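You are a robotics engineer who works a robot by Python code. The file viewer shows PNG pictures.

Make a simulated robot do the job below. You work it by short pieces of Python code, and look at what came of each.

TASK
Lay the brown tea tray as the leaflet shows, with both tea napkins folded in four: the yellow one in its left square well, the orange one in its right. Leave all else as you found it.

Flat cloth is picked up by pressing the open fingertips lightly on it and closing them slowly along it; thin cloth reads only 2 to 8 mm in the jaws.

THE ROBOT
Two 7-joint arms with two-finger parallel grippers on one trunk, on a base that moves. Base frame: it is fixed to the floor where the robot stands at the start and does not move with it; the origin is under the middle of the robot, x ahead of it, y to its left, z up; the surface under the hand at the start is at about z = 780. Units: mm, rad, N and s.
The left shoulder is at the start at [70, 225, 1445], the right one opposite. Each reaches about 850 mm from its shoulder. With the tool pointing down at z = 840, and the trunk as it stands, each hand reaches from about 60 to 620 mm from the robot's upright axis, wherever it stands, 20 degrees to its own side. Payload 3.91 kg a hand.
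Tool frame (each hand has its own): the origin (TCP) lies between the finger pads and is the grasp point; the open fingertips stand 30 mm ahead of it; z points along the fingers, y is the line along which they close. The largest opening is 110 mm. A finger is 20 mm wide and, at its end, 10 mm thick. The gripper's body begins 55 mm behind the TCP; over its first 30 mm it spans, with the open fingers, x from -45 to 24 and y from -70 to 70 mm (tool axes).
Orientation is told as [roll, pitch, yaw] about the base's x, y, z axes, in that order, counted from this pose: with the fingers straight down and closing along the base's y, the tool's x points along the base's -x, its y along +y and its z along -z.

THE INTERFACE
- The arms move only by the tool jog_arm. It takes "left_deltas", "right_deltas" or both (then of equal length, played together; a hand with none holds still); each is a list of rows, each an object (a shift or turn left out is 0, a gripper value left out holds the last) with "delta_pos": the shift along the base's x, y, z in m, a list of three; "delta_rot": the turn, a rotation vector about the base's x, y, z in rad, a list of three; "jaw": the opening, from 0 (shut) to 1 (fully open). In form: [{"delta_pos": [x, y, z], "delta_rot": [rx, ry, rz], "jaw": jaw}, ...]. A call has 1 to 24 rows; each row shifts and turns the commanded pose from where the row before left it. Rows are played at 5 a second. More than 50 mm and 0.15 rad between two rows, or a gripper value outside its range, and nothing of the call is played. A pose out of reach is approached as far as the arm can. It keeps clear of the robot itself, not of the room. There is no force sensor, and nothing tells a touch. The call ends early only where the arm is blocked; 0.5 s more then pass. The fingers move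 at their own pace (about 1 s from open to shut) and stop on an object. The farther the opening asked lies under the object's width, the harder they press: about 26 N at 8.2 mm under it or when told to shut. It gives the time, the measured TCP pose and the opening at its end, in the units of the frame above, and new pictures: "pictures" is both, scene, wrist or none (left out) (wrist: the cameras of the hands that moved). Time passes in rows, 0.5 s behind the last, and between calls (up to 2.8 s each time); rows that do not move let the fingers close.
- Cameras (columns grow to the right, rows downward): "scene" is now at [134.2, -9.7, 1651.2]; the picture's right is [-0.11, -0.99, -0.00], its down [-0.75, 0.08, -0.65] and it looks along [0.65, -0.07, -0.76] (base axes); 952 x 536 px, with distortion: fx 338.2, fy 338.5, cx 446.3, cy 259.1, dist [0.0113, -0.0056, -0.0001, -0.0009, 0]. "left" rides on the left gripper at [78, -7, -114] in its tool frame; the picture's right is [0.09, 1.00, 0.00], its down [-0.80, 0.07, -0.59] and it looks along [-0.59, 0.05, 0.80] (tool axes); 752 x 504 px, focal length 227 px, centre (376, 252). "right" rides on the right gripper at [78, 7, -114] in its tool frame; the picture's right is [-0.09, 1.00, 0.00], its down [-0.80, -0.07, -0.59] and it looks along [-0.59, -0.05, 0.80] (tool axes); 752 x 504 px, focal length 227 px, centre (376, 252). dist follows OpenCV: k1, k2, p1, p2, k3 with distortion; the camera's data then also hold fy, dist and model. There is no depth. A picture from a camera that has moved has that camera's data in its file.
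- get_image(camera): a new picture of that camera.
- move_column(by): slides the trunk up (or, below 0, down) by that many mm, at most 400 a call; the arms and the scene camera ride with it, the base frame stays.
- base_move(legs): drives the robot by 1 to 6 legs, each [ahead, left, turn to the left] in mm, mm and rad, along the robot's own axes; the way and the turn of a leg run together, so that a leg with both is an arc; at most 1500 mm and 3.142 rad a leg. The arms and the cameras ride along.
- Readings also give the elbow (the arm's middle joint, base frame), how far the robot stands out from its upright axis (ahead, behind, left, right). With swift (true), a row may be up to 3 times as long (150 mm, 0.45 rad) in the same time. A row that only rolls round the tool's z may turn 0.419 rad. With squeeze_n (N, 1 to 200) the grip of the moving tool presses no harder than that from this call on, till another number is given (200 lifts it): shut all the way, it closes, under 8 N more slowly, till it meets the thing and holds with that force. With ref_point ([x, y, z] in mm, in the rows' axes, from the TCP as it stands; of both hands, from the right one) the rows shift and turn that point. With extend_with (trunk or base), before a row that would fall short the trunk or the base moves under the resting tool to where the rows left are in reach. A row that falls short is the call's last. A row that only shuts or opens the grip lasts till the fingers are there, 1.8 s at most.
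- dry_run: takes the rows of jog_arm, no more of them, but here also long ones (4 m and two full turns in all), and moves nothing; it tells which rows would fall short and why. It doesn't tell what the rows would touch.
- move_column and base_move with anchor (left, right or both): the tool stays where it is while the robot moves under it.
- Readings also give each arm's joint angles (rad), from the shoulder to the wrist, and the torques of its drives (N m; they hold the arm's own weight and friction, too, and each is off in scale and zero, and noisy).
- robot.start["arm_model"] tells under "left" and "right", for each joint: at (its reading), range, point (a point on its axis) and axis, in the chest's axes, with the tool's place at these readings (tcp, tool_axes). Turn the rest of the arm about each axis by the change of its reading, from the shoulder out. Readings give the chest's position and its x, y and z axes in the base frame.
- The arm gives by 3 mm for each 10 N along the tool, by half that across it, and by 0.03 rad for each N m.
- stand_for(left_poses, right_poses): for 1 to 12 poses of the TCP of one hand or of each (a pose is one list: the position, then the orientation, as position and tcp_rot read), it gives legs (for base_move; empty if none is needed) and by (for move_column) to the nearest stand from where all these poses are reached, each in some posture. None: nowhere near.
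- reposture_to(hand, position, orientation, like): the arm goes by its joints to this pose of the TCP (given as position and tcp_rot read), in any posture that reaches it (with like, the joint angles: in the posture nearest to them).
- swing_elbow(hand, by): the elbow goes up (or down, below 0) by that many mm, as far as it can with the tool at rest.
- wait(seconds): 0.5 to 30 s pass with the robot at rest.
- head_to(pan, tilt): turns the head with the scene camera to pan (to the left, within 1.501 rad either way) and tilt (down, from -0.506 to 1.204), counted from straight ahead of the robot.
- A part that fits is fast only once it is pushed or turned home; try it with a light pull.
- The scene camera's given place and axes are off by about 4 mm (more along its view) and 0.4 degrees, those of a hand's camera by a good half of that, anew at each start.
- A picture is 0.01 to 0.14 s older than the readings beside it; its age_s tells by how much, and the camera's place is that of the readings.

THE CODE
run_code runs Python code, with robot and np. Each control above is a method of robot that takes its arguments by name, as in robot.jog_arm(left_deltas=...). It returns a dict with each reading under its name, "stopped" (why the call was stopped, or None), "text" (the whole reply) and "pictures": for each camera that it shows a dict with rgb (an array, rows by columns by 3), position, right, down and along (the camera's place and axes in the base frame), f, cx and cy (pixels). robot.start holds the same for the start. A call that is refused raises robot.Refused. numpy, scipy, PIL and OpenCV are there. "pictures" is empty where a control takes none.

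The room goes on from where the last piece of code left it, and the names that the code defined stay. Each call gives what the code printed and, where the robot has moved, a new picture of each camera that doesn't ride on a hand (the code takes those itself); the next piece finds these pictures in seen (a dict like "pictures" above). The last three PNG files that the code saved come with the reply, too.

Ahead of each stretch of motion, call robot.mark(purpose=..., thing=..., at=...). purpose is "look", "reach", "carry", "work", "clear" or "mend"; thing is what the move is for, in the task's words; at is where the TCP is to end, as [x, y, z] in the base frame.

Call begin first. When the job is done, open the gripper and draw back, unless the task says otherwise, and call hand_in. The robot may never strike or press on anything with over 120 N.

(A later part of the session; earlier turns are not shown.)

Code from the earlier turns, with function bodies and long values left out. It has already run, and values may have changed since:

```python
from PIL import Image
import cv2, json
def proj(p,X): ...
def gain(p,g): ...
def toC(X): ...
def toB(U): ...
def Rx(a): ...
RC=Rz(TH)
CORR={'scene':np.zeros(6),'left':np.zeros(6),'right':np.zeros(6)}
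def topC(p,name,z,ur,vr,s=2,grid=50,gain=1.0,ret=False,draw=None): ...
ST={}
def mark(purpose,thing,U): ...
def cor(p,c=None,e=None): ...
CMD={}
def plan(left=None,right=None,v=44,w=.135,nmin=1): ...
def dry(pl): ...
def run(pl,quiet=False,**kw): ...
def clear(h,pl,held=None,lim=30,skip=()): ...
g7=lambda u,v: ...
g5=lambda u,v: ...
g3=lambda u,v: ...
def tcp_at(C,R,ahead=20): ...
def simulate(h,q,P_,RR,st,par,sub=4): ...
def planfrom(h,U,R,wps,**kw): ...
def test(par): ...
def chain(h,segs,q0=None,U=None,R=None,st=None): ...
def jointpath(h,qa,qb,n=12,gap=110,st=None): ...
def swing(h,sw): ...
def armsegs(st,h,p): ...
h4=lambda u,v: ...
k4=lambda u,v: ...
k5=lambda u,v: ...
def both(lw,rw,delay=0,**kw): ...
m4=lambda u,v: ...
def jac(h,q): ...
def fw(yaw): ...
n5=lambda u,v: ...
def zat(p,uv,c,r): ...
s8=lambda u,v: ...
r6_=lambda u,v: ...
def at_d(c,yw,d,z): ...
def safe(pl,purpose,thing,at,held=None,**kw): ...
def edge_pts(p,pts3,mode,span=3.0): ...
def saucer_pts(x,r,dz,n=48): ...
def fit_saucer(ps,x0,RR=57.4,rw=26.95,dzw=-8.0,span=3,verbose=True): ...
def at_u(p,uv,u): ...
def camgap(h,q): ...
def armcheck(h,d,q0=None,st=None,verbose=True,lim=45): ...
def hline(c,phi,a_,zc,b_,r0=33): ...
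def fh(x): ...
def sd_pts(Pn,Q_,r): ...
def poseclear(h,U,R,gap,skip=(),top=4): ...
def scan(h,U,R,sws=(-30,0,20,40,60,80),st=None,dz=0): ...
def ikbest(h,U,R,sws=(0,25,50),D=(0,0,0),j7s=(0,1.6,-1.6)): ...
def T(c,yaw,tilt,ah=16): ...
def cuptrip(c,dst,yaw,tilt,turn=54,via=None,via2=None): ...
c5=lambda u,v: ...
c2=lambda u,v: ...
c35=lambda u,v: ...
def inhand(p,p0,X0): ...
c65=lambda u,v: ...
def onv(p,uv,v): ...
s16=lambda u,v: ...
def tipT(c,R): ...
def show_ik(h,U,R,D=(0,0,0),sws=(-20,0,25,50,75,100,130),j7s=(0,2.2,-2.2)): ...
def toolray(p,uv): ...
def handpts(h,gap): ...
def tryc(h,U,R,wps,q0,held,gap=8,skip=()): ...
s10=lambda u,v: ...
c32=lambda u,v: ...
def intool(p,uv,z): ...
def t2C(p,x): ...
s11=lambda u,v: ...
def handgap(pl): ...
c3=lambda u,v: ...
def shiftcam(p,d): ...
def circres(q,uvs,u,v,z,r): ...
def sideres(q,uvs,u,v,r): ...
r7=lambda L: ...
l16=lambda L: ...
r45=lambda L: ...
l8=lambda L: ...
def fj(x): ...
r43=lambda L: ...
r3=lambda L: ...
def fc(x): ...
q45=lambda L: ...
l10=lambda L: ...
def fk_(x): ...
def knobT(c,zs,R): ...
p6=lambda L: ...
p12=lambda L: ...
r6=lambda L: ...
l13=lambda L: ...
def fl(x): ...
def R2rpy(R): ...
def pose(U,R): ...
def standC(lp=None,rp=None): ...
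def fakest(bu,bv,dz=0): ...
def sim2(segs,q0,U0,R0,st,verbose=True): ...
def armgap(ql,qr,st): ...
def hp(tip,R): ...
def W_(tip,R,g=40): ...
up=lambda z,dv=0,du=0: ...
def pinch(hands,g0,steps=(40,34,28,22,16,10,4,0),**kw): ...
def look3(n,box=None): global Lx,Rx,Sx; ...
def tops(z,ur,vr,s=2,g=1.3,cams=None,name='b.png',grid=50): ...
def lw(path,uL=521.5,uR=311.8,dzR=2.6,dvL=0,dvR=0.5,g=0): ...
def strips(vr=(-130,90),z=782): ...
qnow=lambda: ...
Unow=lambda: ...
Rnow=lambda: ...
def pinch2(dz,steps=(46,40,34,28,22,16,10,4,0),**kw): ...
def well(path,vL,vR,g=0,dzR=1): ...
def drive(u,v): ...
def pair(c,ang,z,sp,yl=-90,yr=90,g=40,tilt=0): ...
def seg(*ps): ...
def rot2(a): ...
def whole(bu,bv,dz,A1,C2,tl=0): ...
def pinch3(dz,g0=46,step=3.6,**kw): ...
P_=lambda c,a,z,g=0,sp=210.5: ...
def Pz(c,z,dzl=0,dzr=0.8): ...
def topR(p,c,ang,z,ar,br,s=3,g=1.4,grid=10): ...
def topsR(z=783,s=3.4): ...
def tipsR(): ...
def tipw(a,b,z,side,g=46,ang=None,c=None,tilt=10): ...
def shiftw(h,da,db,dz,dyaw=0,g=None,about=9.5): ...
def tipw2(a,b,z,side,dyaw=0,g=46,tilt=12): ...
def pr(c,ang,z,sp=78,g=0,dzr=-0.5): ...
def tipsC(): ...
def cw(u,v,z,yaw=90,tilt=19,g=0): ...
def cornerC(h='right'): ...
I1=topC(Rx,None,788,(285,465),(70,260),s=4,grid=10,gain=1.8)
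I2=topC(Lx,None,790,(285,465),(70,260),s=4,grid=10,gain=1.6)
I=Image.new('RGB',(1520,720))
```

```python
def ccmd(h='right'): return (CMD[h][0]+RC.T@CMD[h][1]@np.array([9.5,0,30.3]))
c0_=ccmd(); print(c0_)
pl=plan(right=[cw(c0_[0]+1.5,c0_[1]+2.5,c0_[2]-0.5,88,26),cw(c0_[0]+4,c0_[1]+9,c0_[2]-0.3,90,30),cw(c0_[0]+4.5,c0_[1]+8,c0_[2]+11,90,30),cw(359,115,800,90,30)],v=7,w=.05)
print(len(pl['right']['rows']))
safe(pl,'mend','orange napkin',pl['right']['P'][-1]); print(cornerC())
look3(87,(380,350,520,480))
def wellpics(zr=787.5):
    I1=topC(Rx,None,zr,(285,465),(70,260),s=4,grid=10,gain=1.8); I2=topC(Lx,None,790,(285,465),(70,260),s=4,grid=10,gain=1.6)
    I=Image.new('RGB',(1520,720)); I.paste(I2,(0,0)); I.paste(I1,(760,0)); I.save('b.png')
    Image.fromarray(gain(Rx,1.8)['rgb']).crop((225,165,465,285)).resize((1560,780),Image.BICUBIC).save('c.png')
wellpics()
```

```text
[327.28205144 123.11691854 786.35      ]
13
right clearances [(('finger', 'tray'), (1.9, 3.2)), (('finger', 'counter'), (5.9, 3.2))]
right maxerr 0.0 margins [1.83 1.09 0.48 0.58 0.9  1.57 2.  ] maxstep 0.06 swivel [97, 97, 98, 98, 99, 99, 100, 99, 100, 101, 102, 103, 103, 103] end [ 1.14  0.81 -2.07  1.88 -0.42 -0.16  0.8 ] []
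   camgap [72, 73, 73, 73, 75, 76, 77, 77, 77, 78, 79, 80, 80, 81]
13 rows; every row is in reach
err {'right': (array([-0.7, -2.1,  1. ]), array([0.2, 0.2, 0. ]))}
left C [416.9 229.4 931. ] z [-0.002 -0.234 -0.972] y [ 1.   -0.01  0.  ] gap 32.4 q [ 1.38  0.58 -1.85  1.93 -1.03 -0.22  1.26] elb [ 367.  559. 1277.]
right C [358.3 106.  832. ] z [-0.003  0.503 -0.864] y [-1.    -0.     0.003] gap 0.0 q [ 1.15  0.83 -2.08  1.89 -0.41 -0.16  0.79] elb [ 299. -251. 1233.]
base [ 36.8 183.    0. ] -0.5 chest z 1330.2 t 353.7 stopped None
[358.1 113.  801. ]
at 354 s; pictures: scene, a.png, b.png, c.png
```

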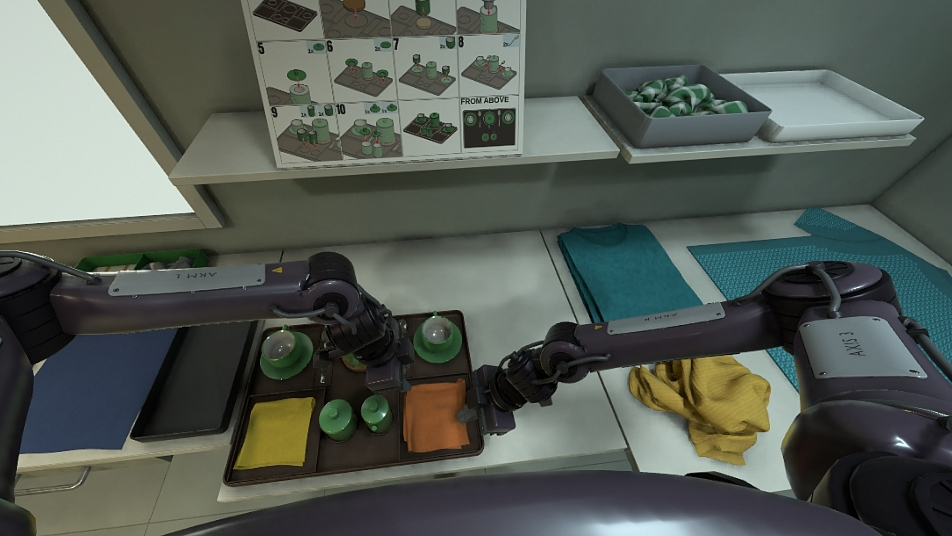

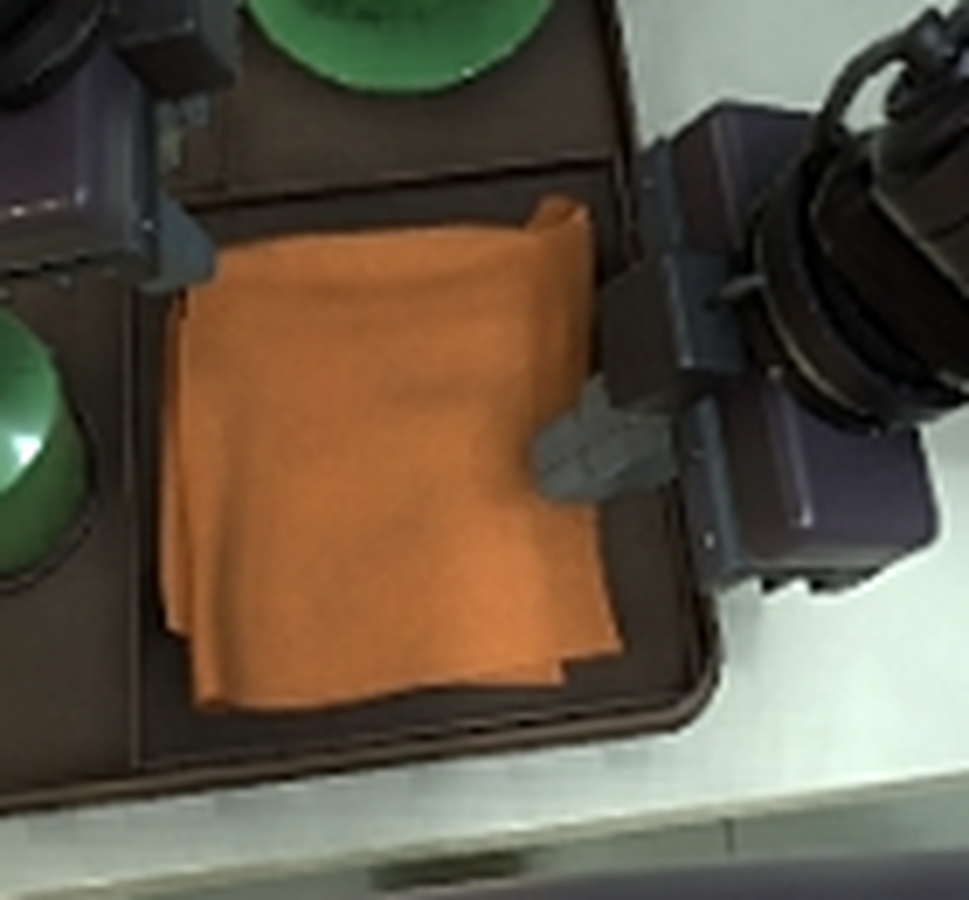

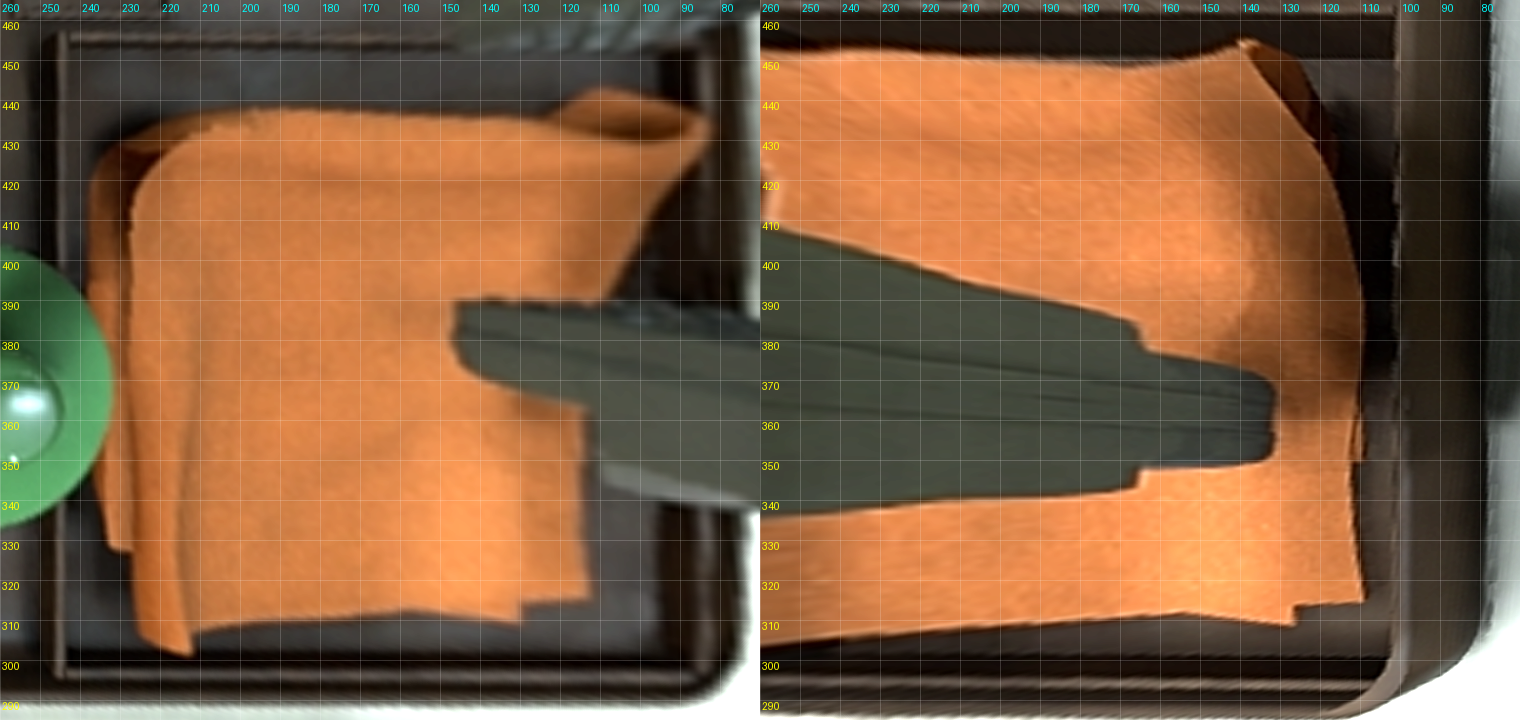

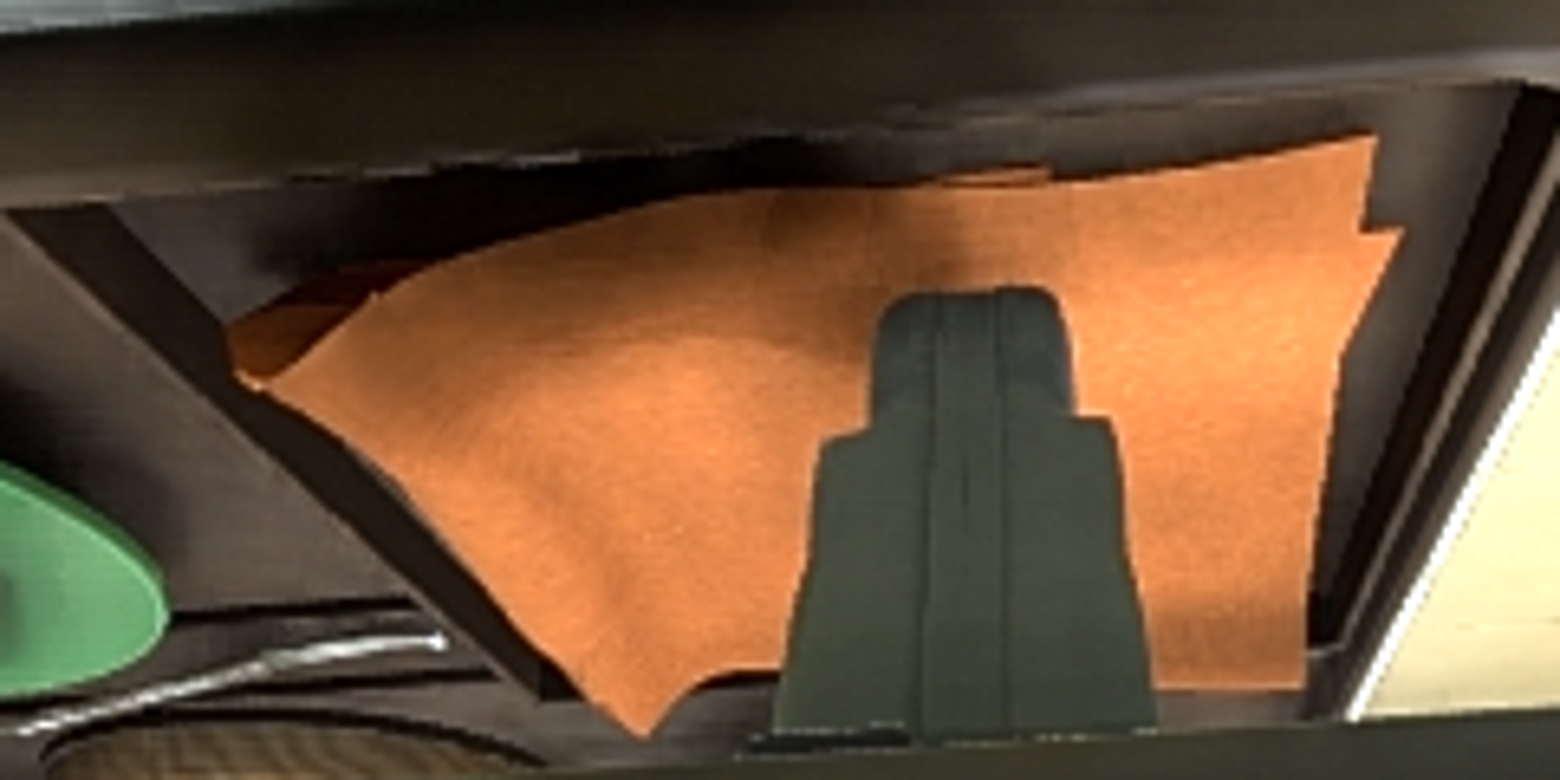

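```python
pl=plan(right=[cw(338,118,797,90,30),cw(335,118.5,783.6,90,30)],v=8,nmin=3)
mark('mend','orange napkin',pl['right']['P'][-1]); run(pl,quiet=True); cc=cornerC(); print('touch',cc)
dzc=cc[2]-783.6
if 1.5<dzc<6:
    pl=plan(right=[cw(335.5,132,783.6,92,30)],v=4,nmin=4)
    mark('mend','orange napkin',pl['right']['P'][-1]); run(pl,quiet=True); print('end',cornerC())
look3(88,(380,350,520,480)); wellpics()
```

```text
touch [334.7 116.9 787.2]
end [335.9 125.8 787.2]
at 357 s; pictures: scene, a.png, b.png, c.png
```

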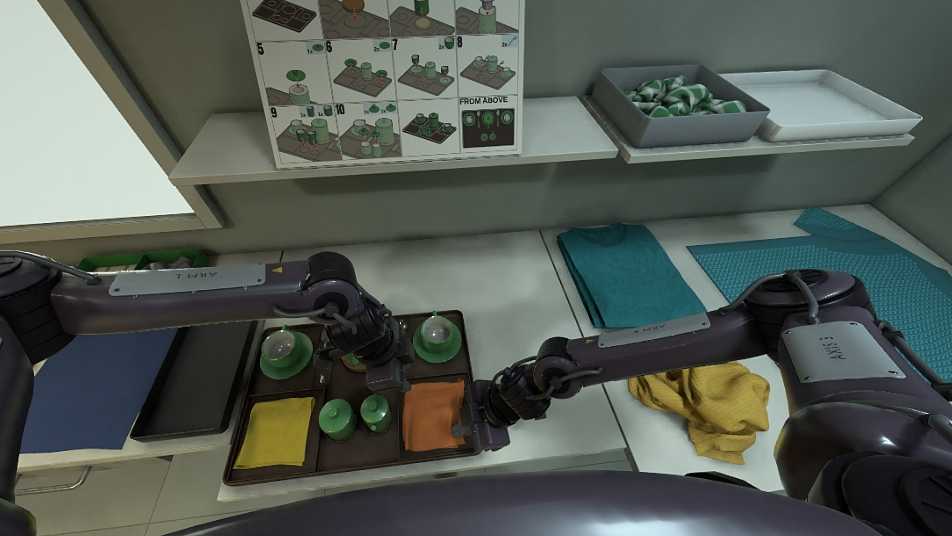

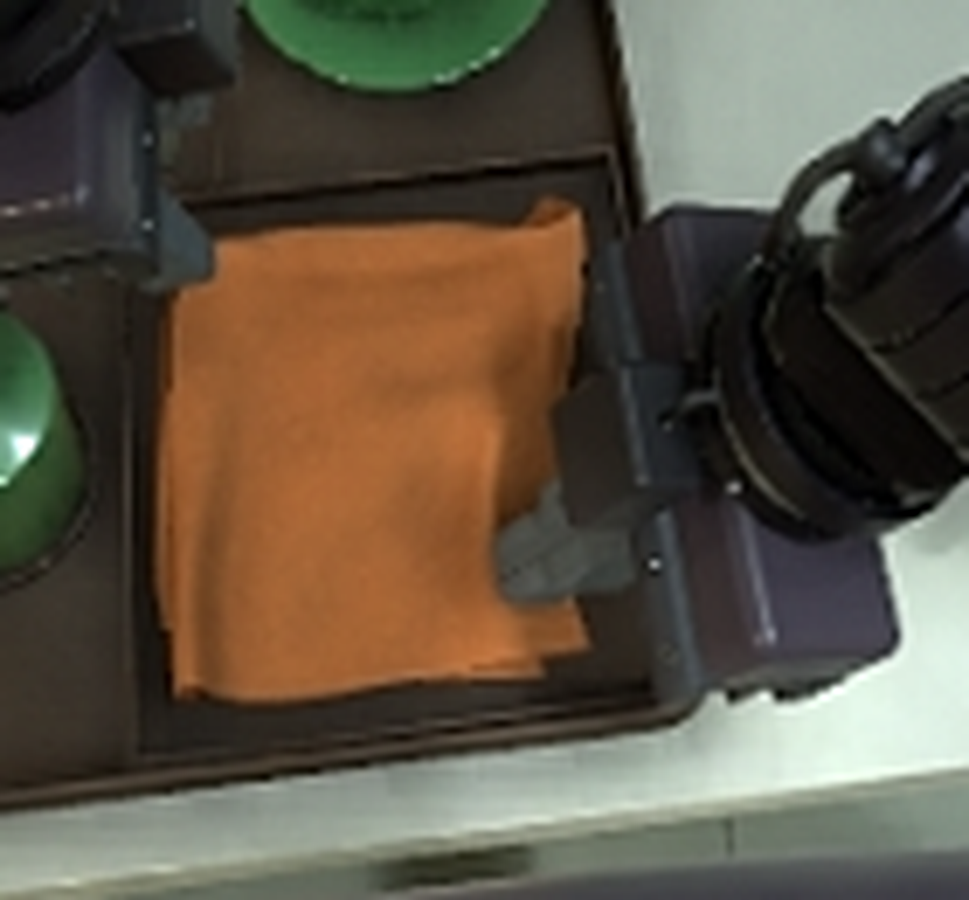

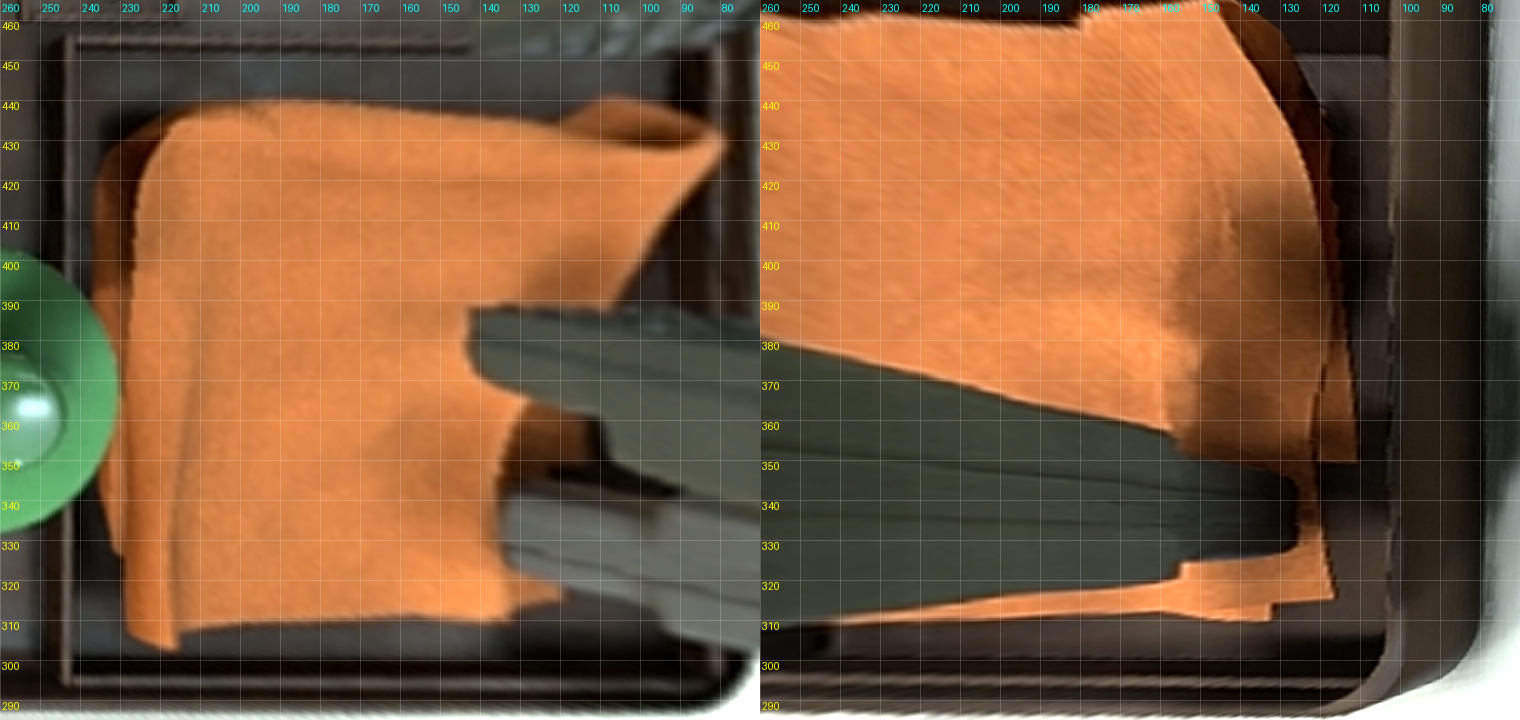

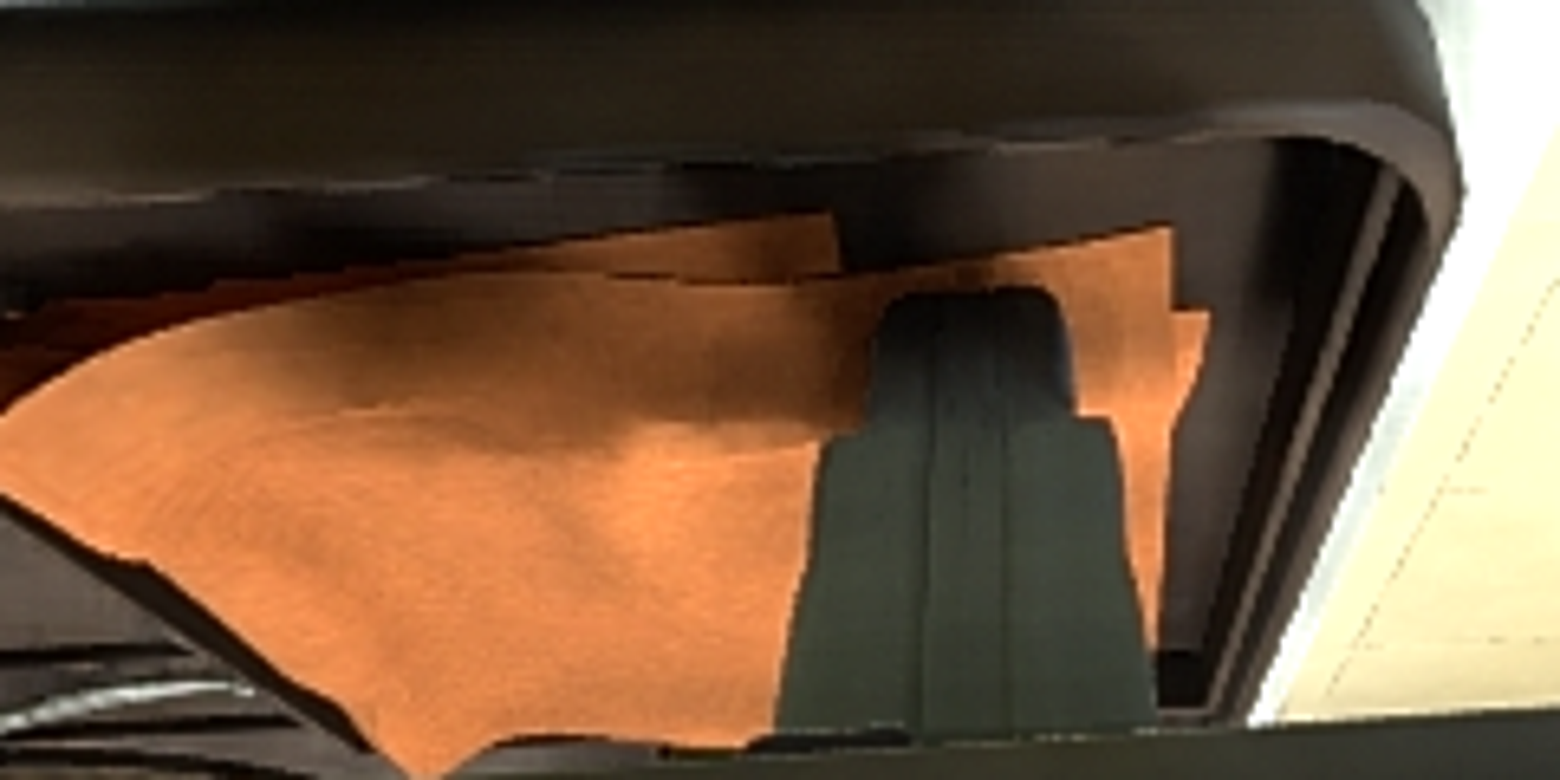

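```python
def shift_between(p0,p1,z,ur,vr):
    a0=topC(p0,None,z,ur,vr,s=2,ret=True).astype(np.float32).mean(-1); a1=topC(p1,None,z,ur,vr,s=2,ret=True).astype(np.float32).mean(-1)
    w=cv2.createHanningWindow(a0.shape[::-1],cv2.CV_32F); (dx,dy),rsp=cv2.phaseCorrelate(np.log(a0+8),np.log(a1+8),w); return np.round([-dy/2,-dx/2,rsp],2)
for nm,z,ur,vr in (('yellow+well',790,(280,480),(390,600)),('cup2',820,(470,620),(420,580)),('sugar',850,(320,440),(310,420)),('black tray',790,(300,650),(590,800)),('shirt',795,(520,800),(-480,-230)),('rag',810,(280,500),(-520,-250))):
    print(nm,shift_between(S85,S88,z,ur,vr),shift_between(S83,S85,z,ur,vr))
print('left cam saucer',shift_between(L85,L88,800,(460,620),(80,230)),'spoon',shift_between(L85,L88,790,(450,560),(215,270)))
```

```text
yellow+well [ 1.27 -0.37  0.43] [-0.18 -0.27  0.45]
cup2 [-0.13 -0.49  0.82] [ 1.85 -0.02  0.19]
sugar [-0.41  0.44  0.49] [-0.29 -0.45  0.6 ]
black tray [-0.29 -0.13  0.46] [-0.2  -0.35  0.27]
shirt [-0.11  1.39  0.08] [-0.19  0.    0.03]
rag [ 0.95 -0.06  0.3 ] [-0.37  0.37  0.63]
left cam saucer [ 0.26 -0.14  0.67] spoon [-0.04  0.04  0.72]
at 357 s; pictures: none, as the robot has not moved
```

```python
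pl=plan(right=[cw(336,128,788,92,30),cw(340,123,799,91,30),cw(361,115.5,795,90,30)],v=9,nmin=3)
mark('mend','orange napkin',pl['right']['P'][-1]); run(pl,quiet=True); print(cornerC())
look3(89,(380,350,520,480)); wellpics()
```

```text
[360.8 112.6 796.2]
at 358 s; pictures: scene, a.png, b.png, c.png
```

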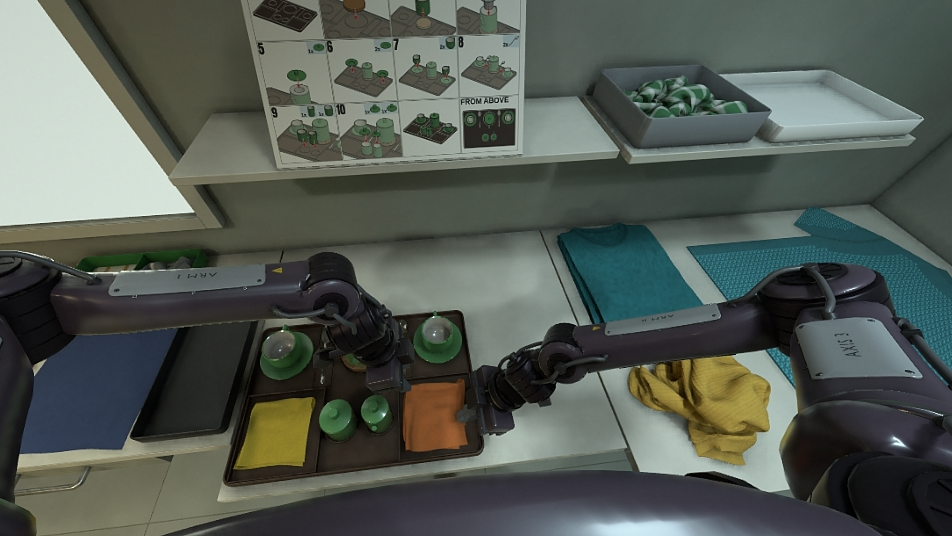

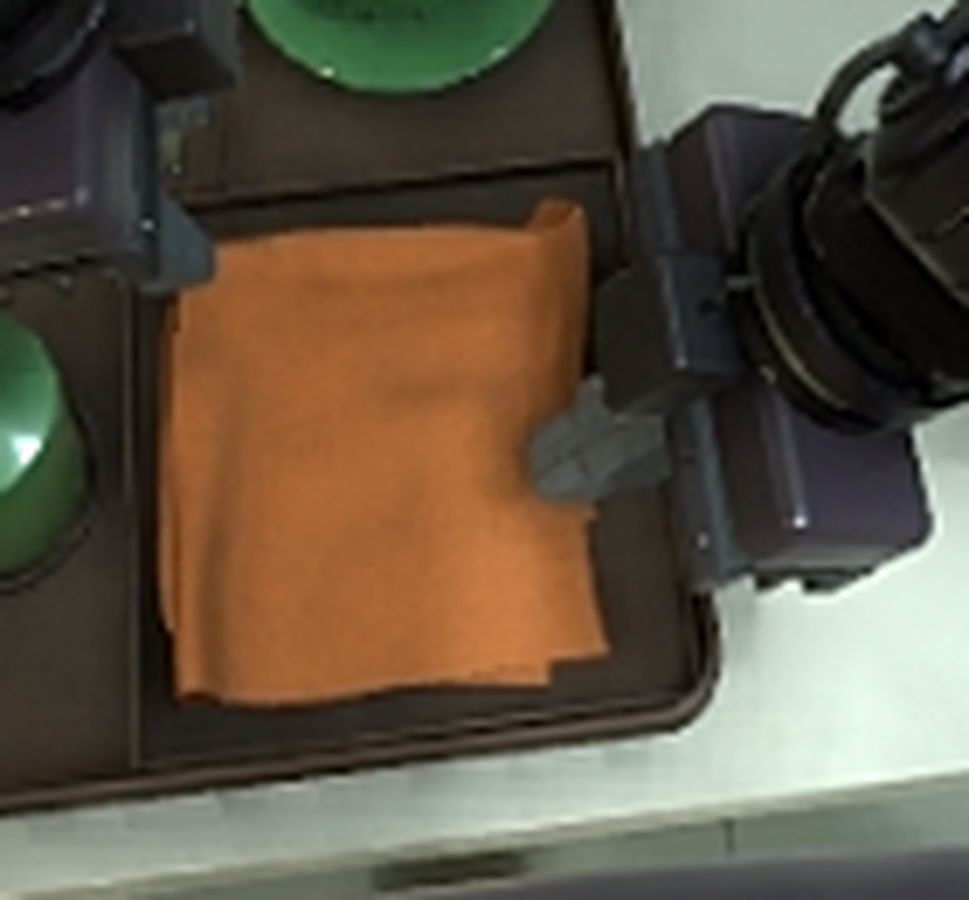

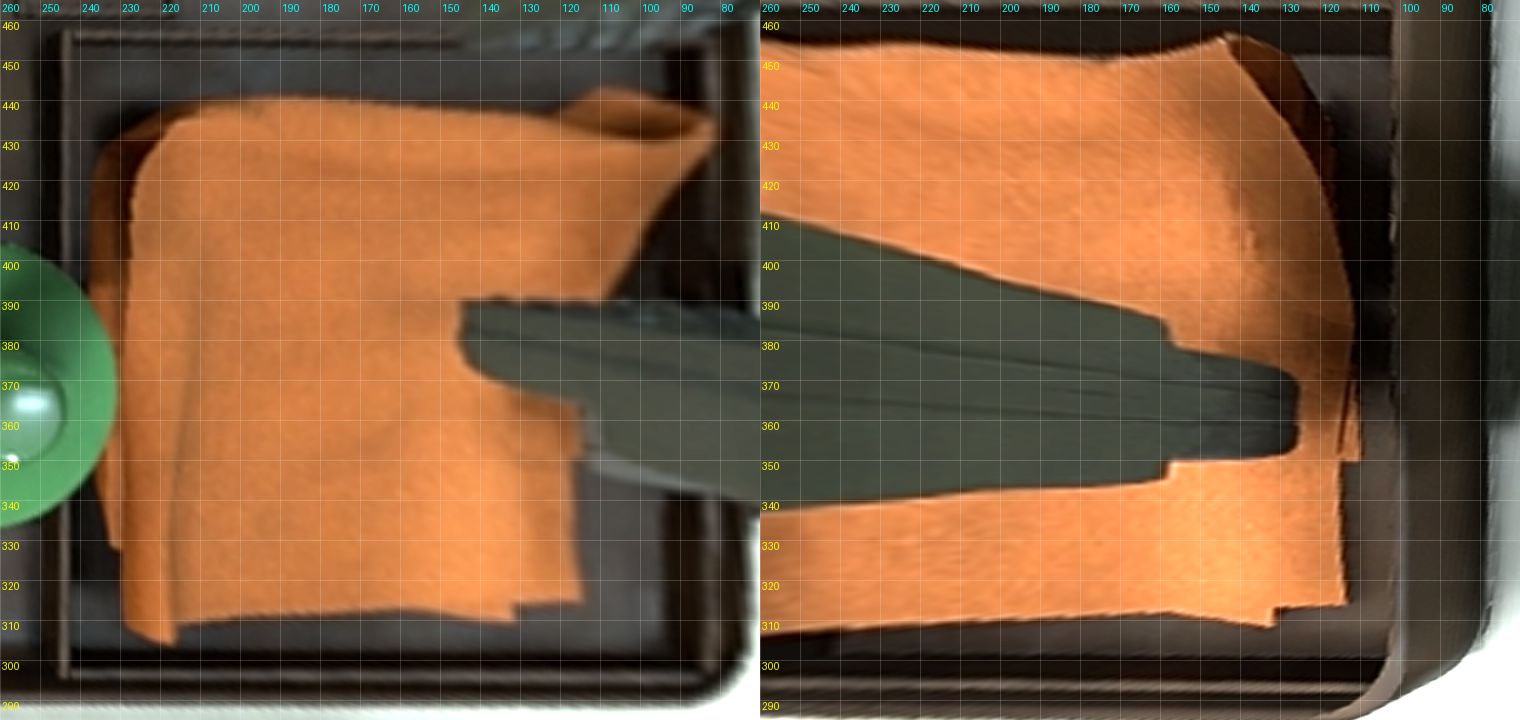

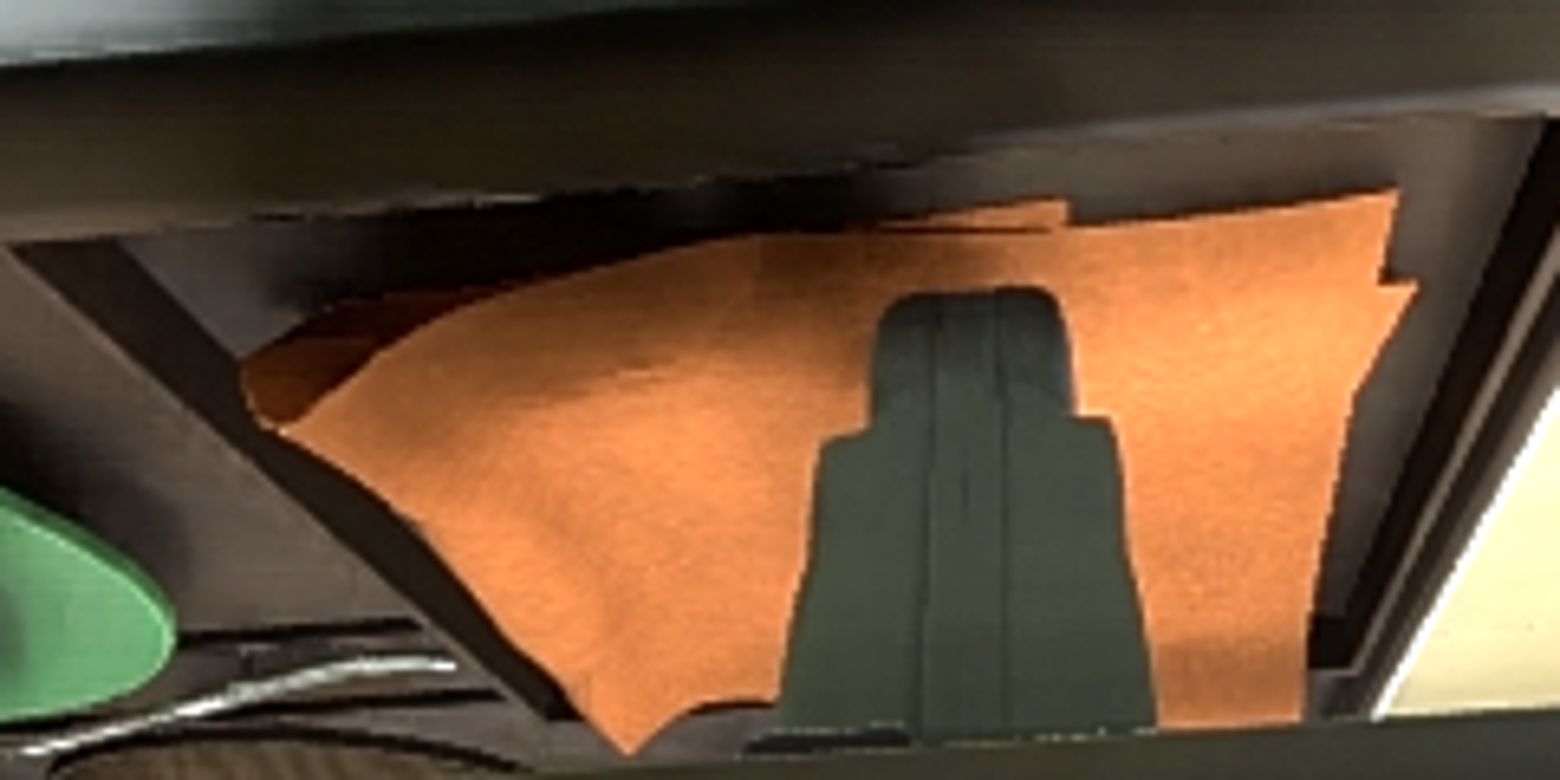

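```python
pl=plan(right=[cw(355,112,793,92,38),cw(354,112,783.6,92,40)],v=6,w=.07,nmin=3)
armcheck('right',pl['right']); clear('right',pl); r=dry(pl)
mark('mend','orange napkin',pl['right']['P'][-1]); run(pl,quiet=True); cc=cornerC(); print('touch',cc)
look3(90,(380,350,520,480)); wellpics()
```

```text
right maxerr 0.0 margins [1.83 1.22 0.47 0.64 1.06 1.84 2.21] maxstep 0.08 swivel [103, 104, 105, 107, 107, 108] end [ 1.06  0.86 -2.09  1.77 -0.25  0.06  0.64] []
   camgap [80, 82, 85, 88, 89, 89]
right clearances [(('finger', 'tray'), (-0.5, 5.0)), (('finger', 'counter'), (3.5, 5.0))]
5 rows; every row is in reach
touch [354.5 108.7 787.4]
at 360 s; pictures: scene, a.png, b.png, c.png
```

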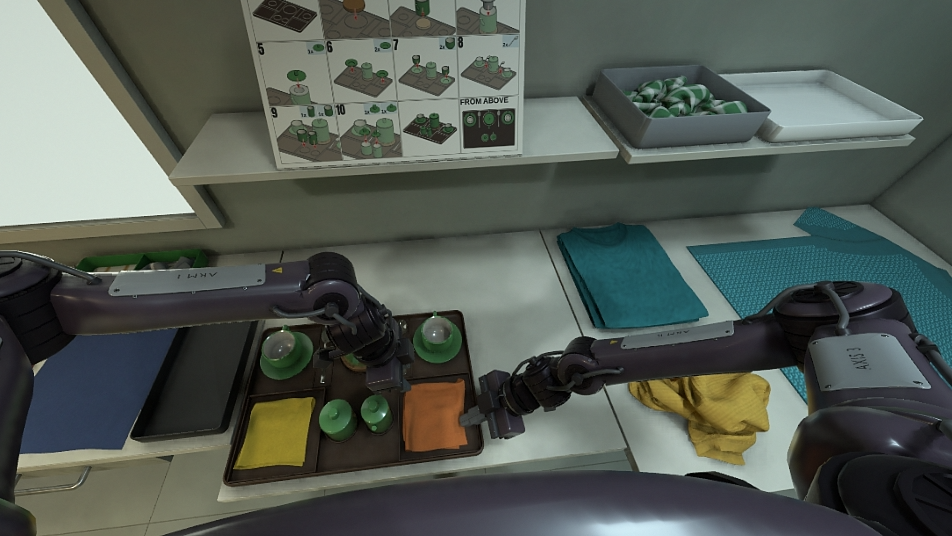

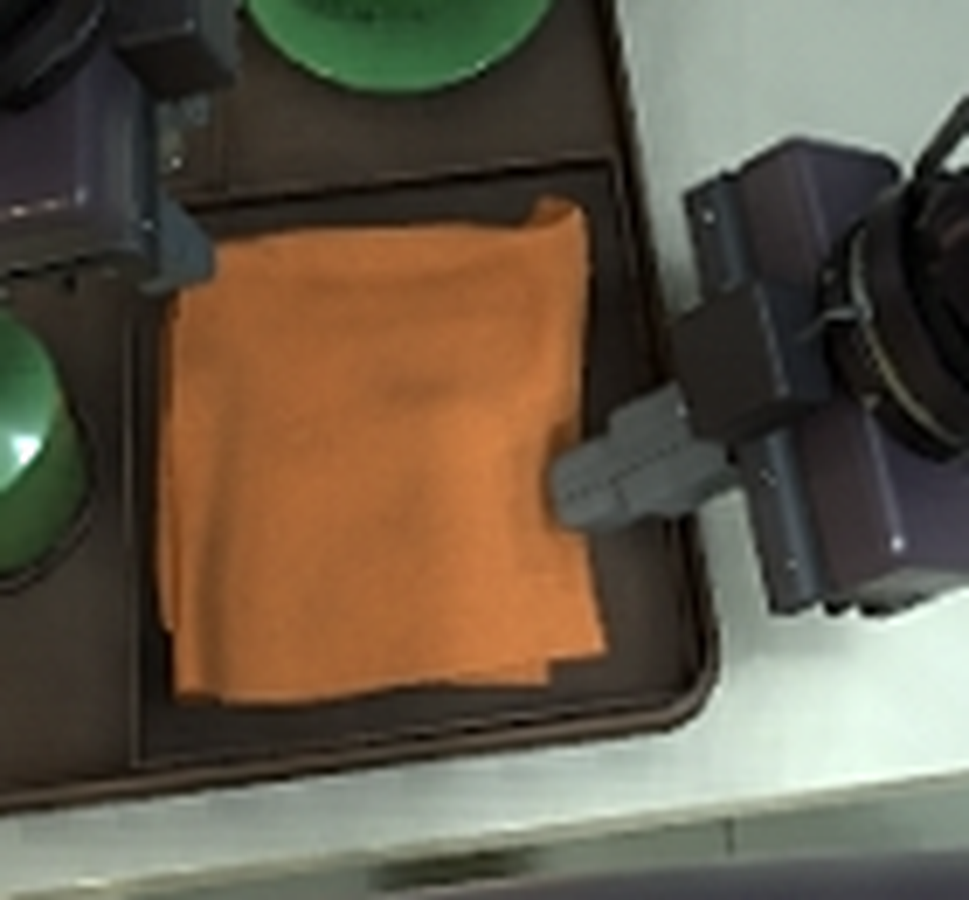

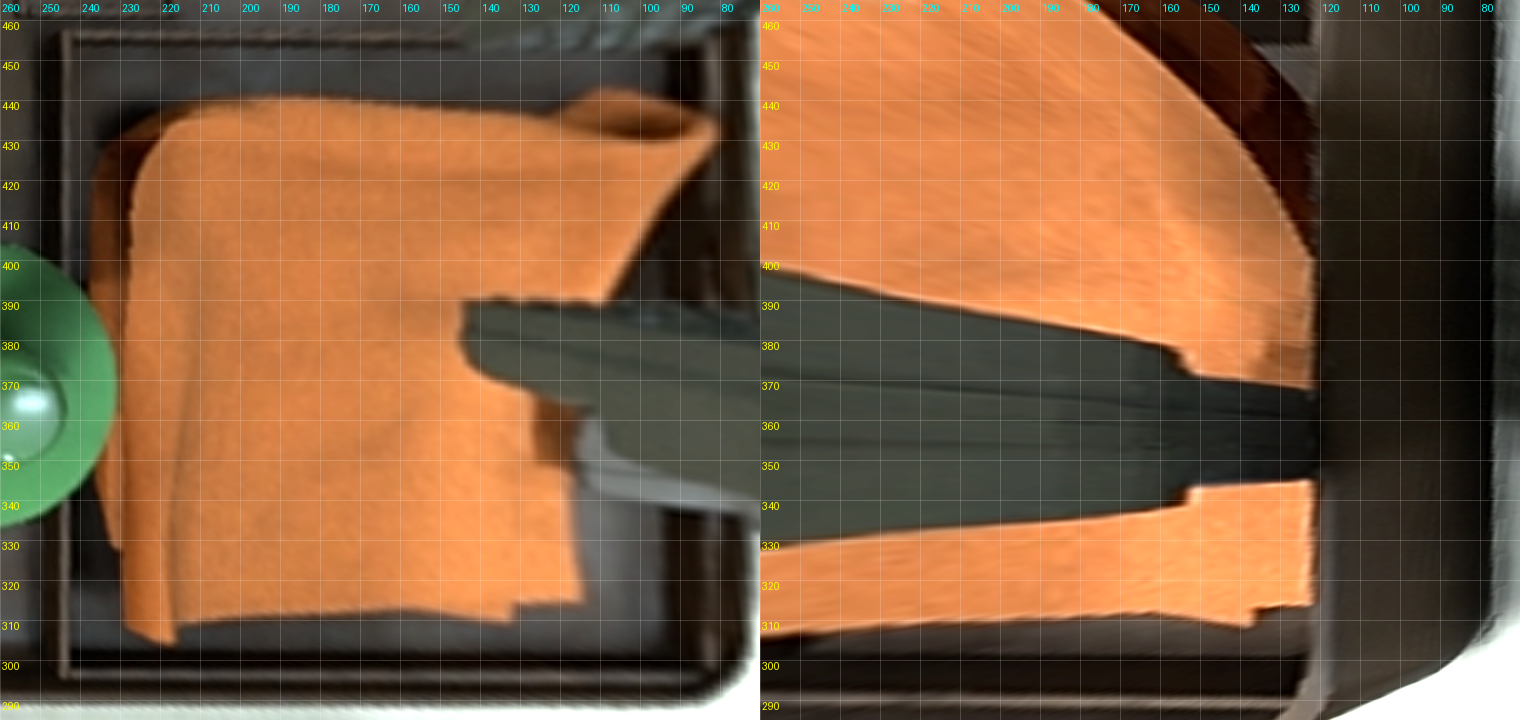

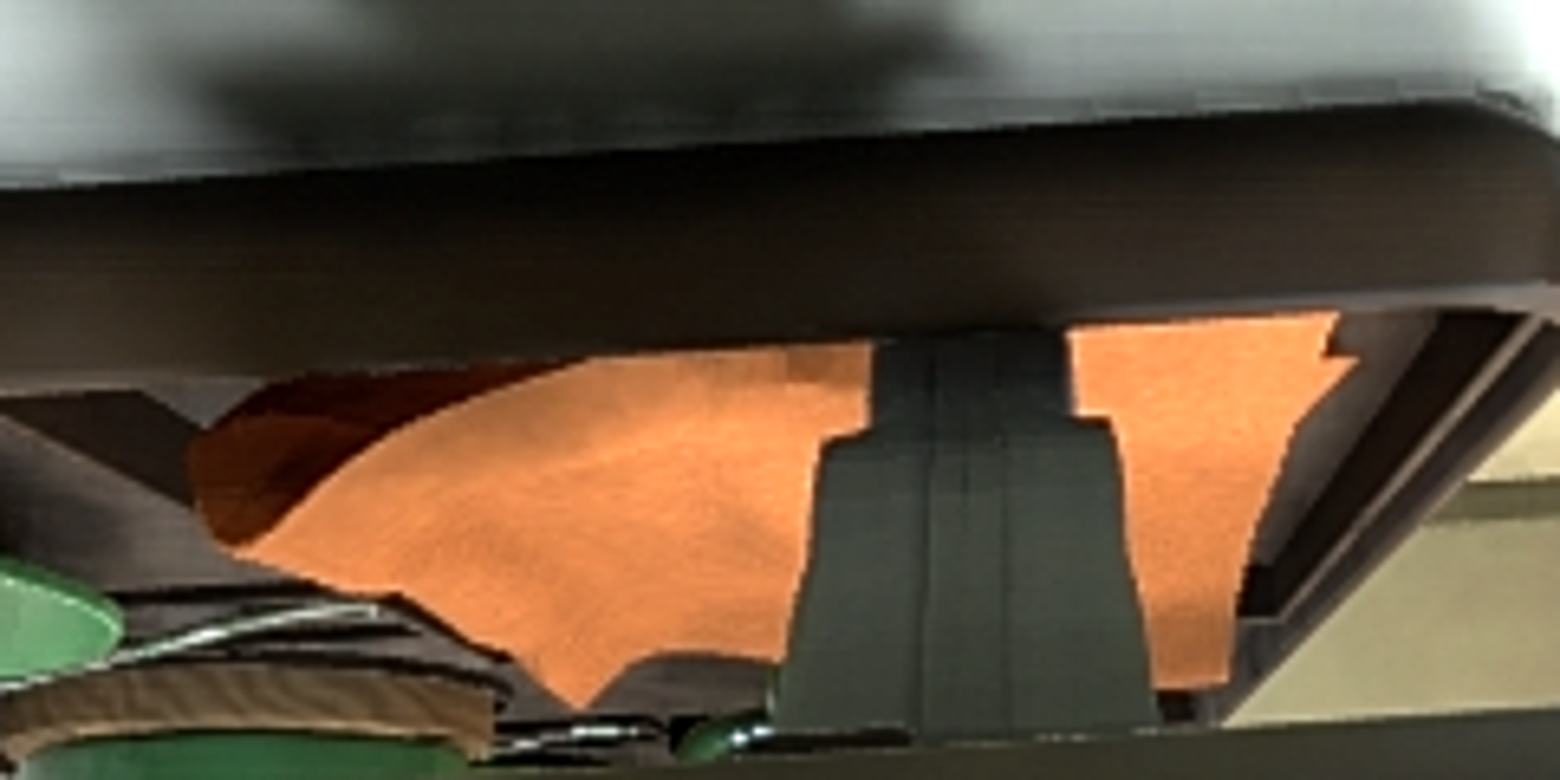

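```python
pl=plan(right=[cw(339,112.5,783.8,90,40)],v=4,nmin=4)
mark('mend','orange napkin',pl['right']['P'][-1]); run(pl,quiet=True); print('end',cornerC())
look3(91,(380,350,520,480)); wellpics()
```

```text
end [344.  108.5 786. ]
at 361 s; pictures: scene, a.png, b.png, c.png
```

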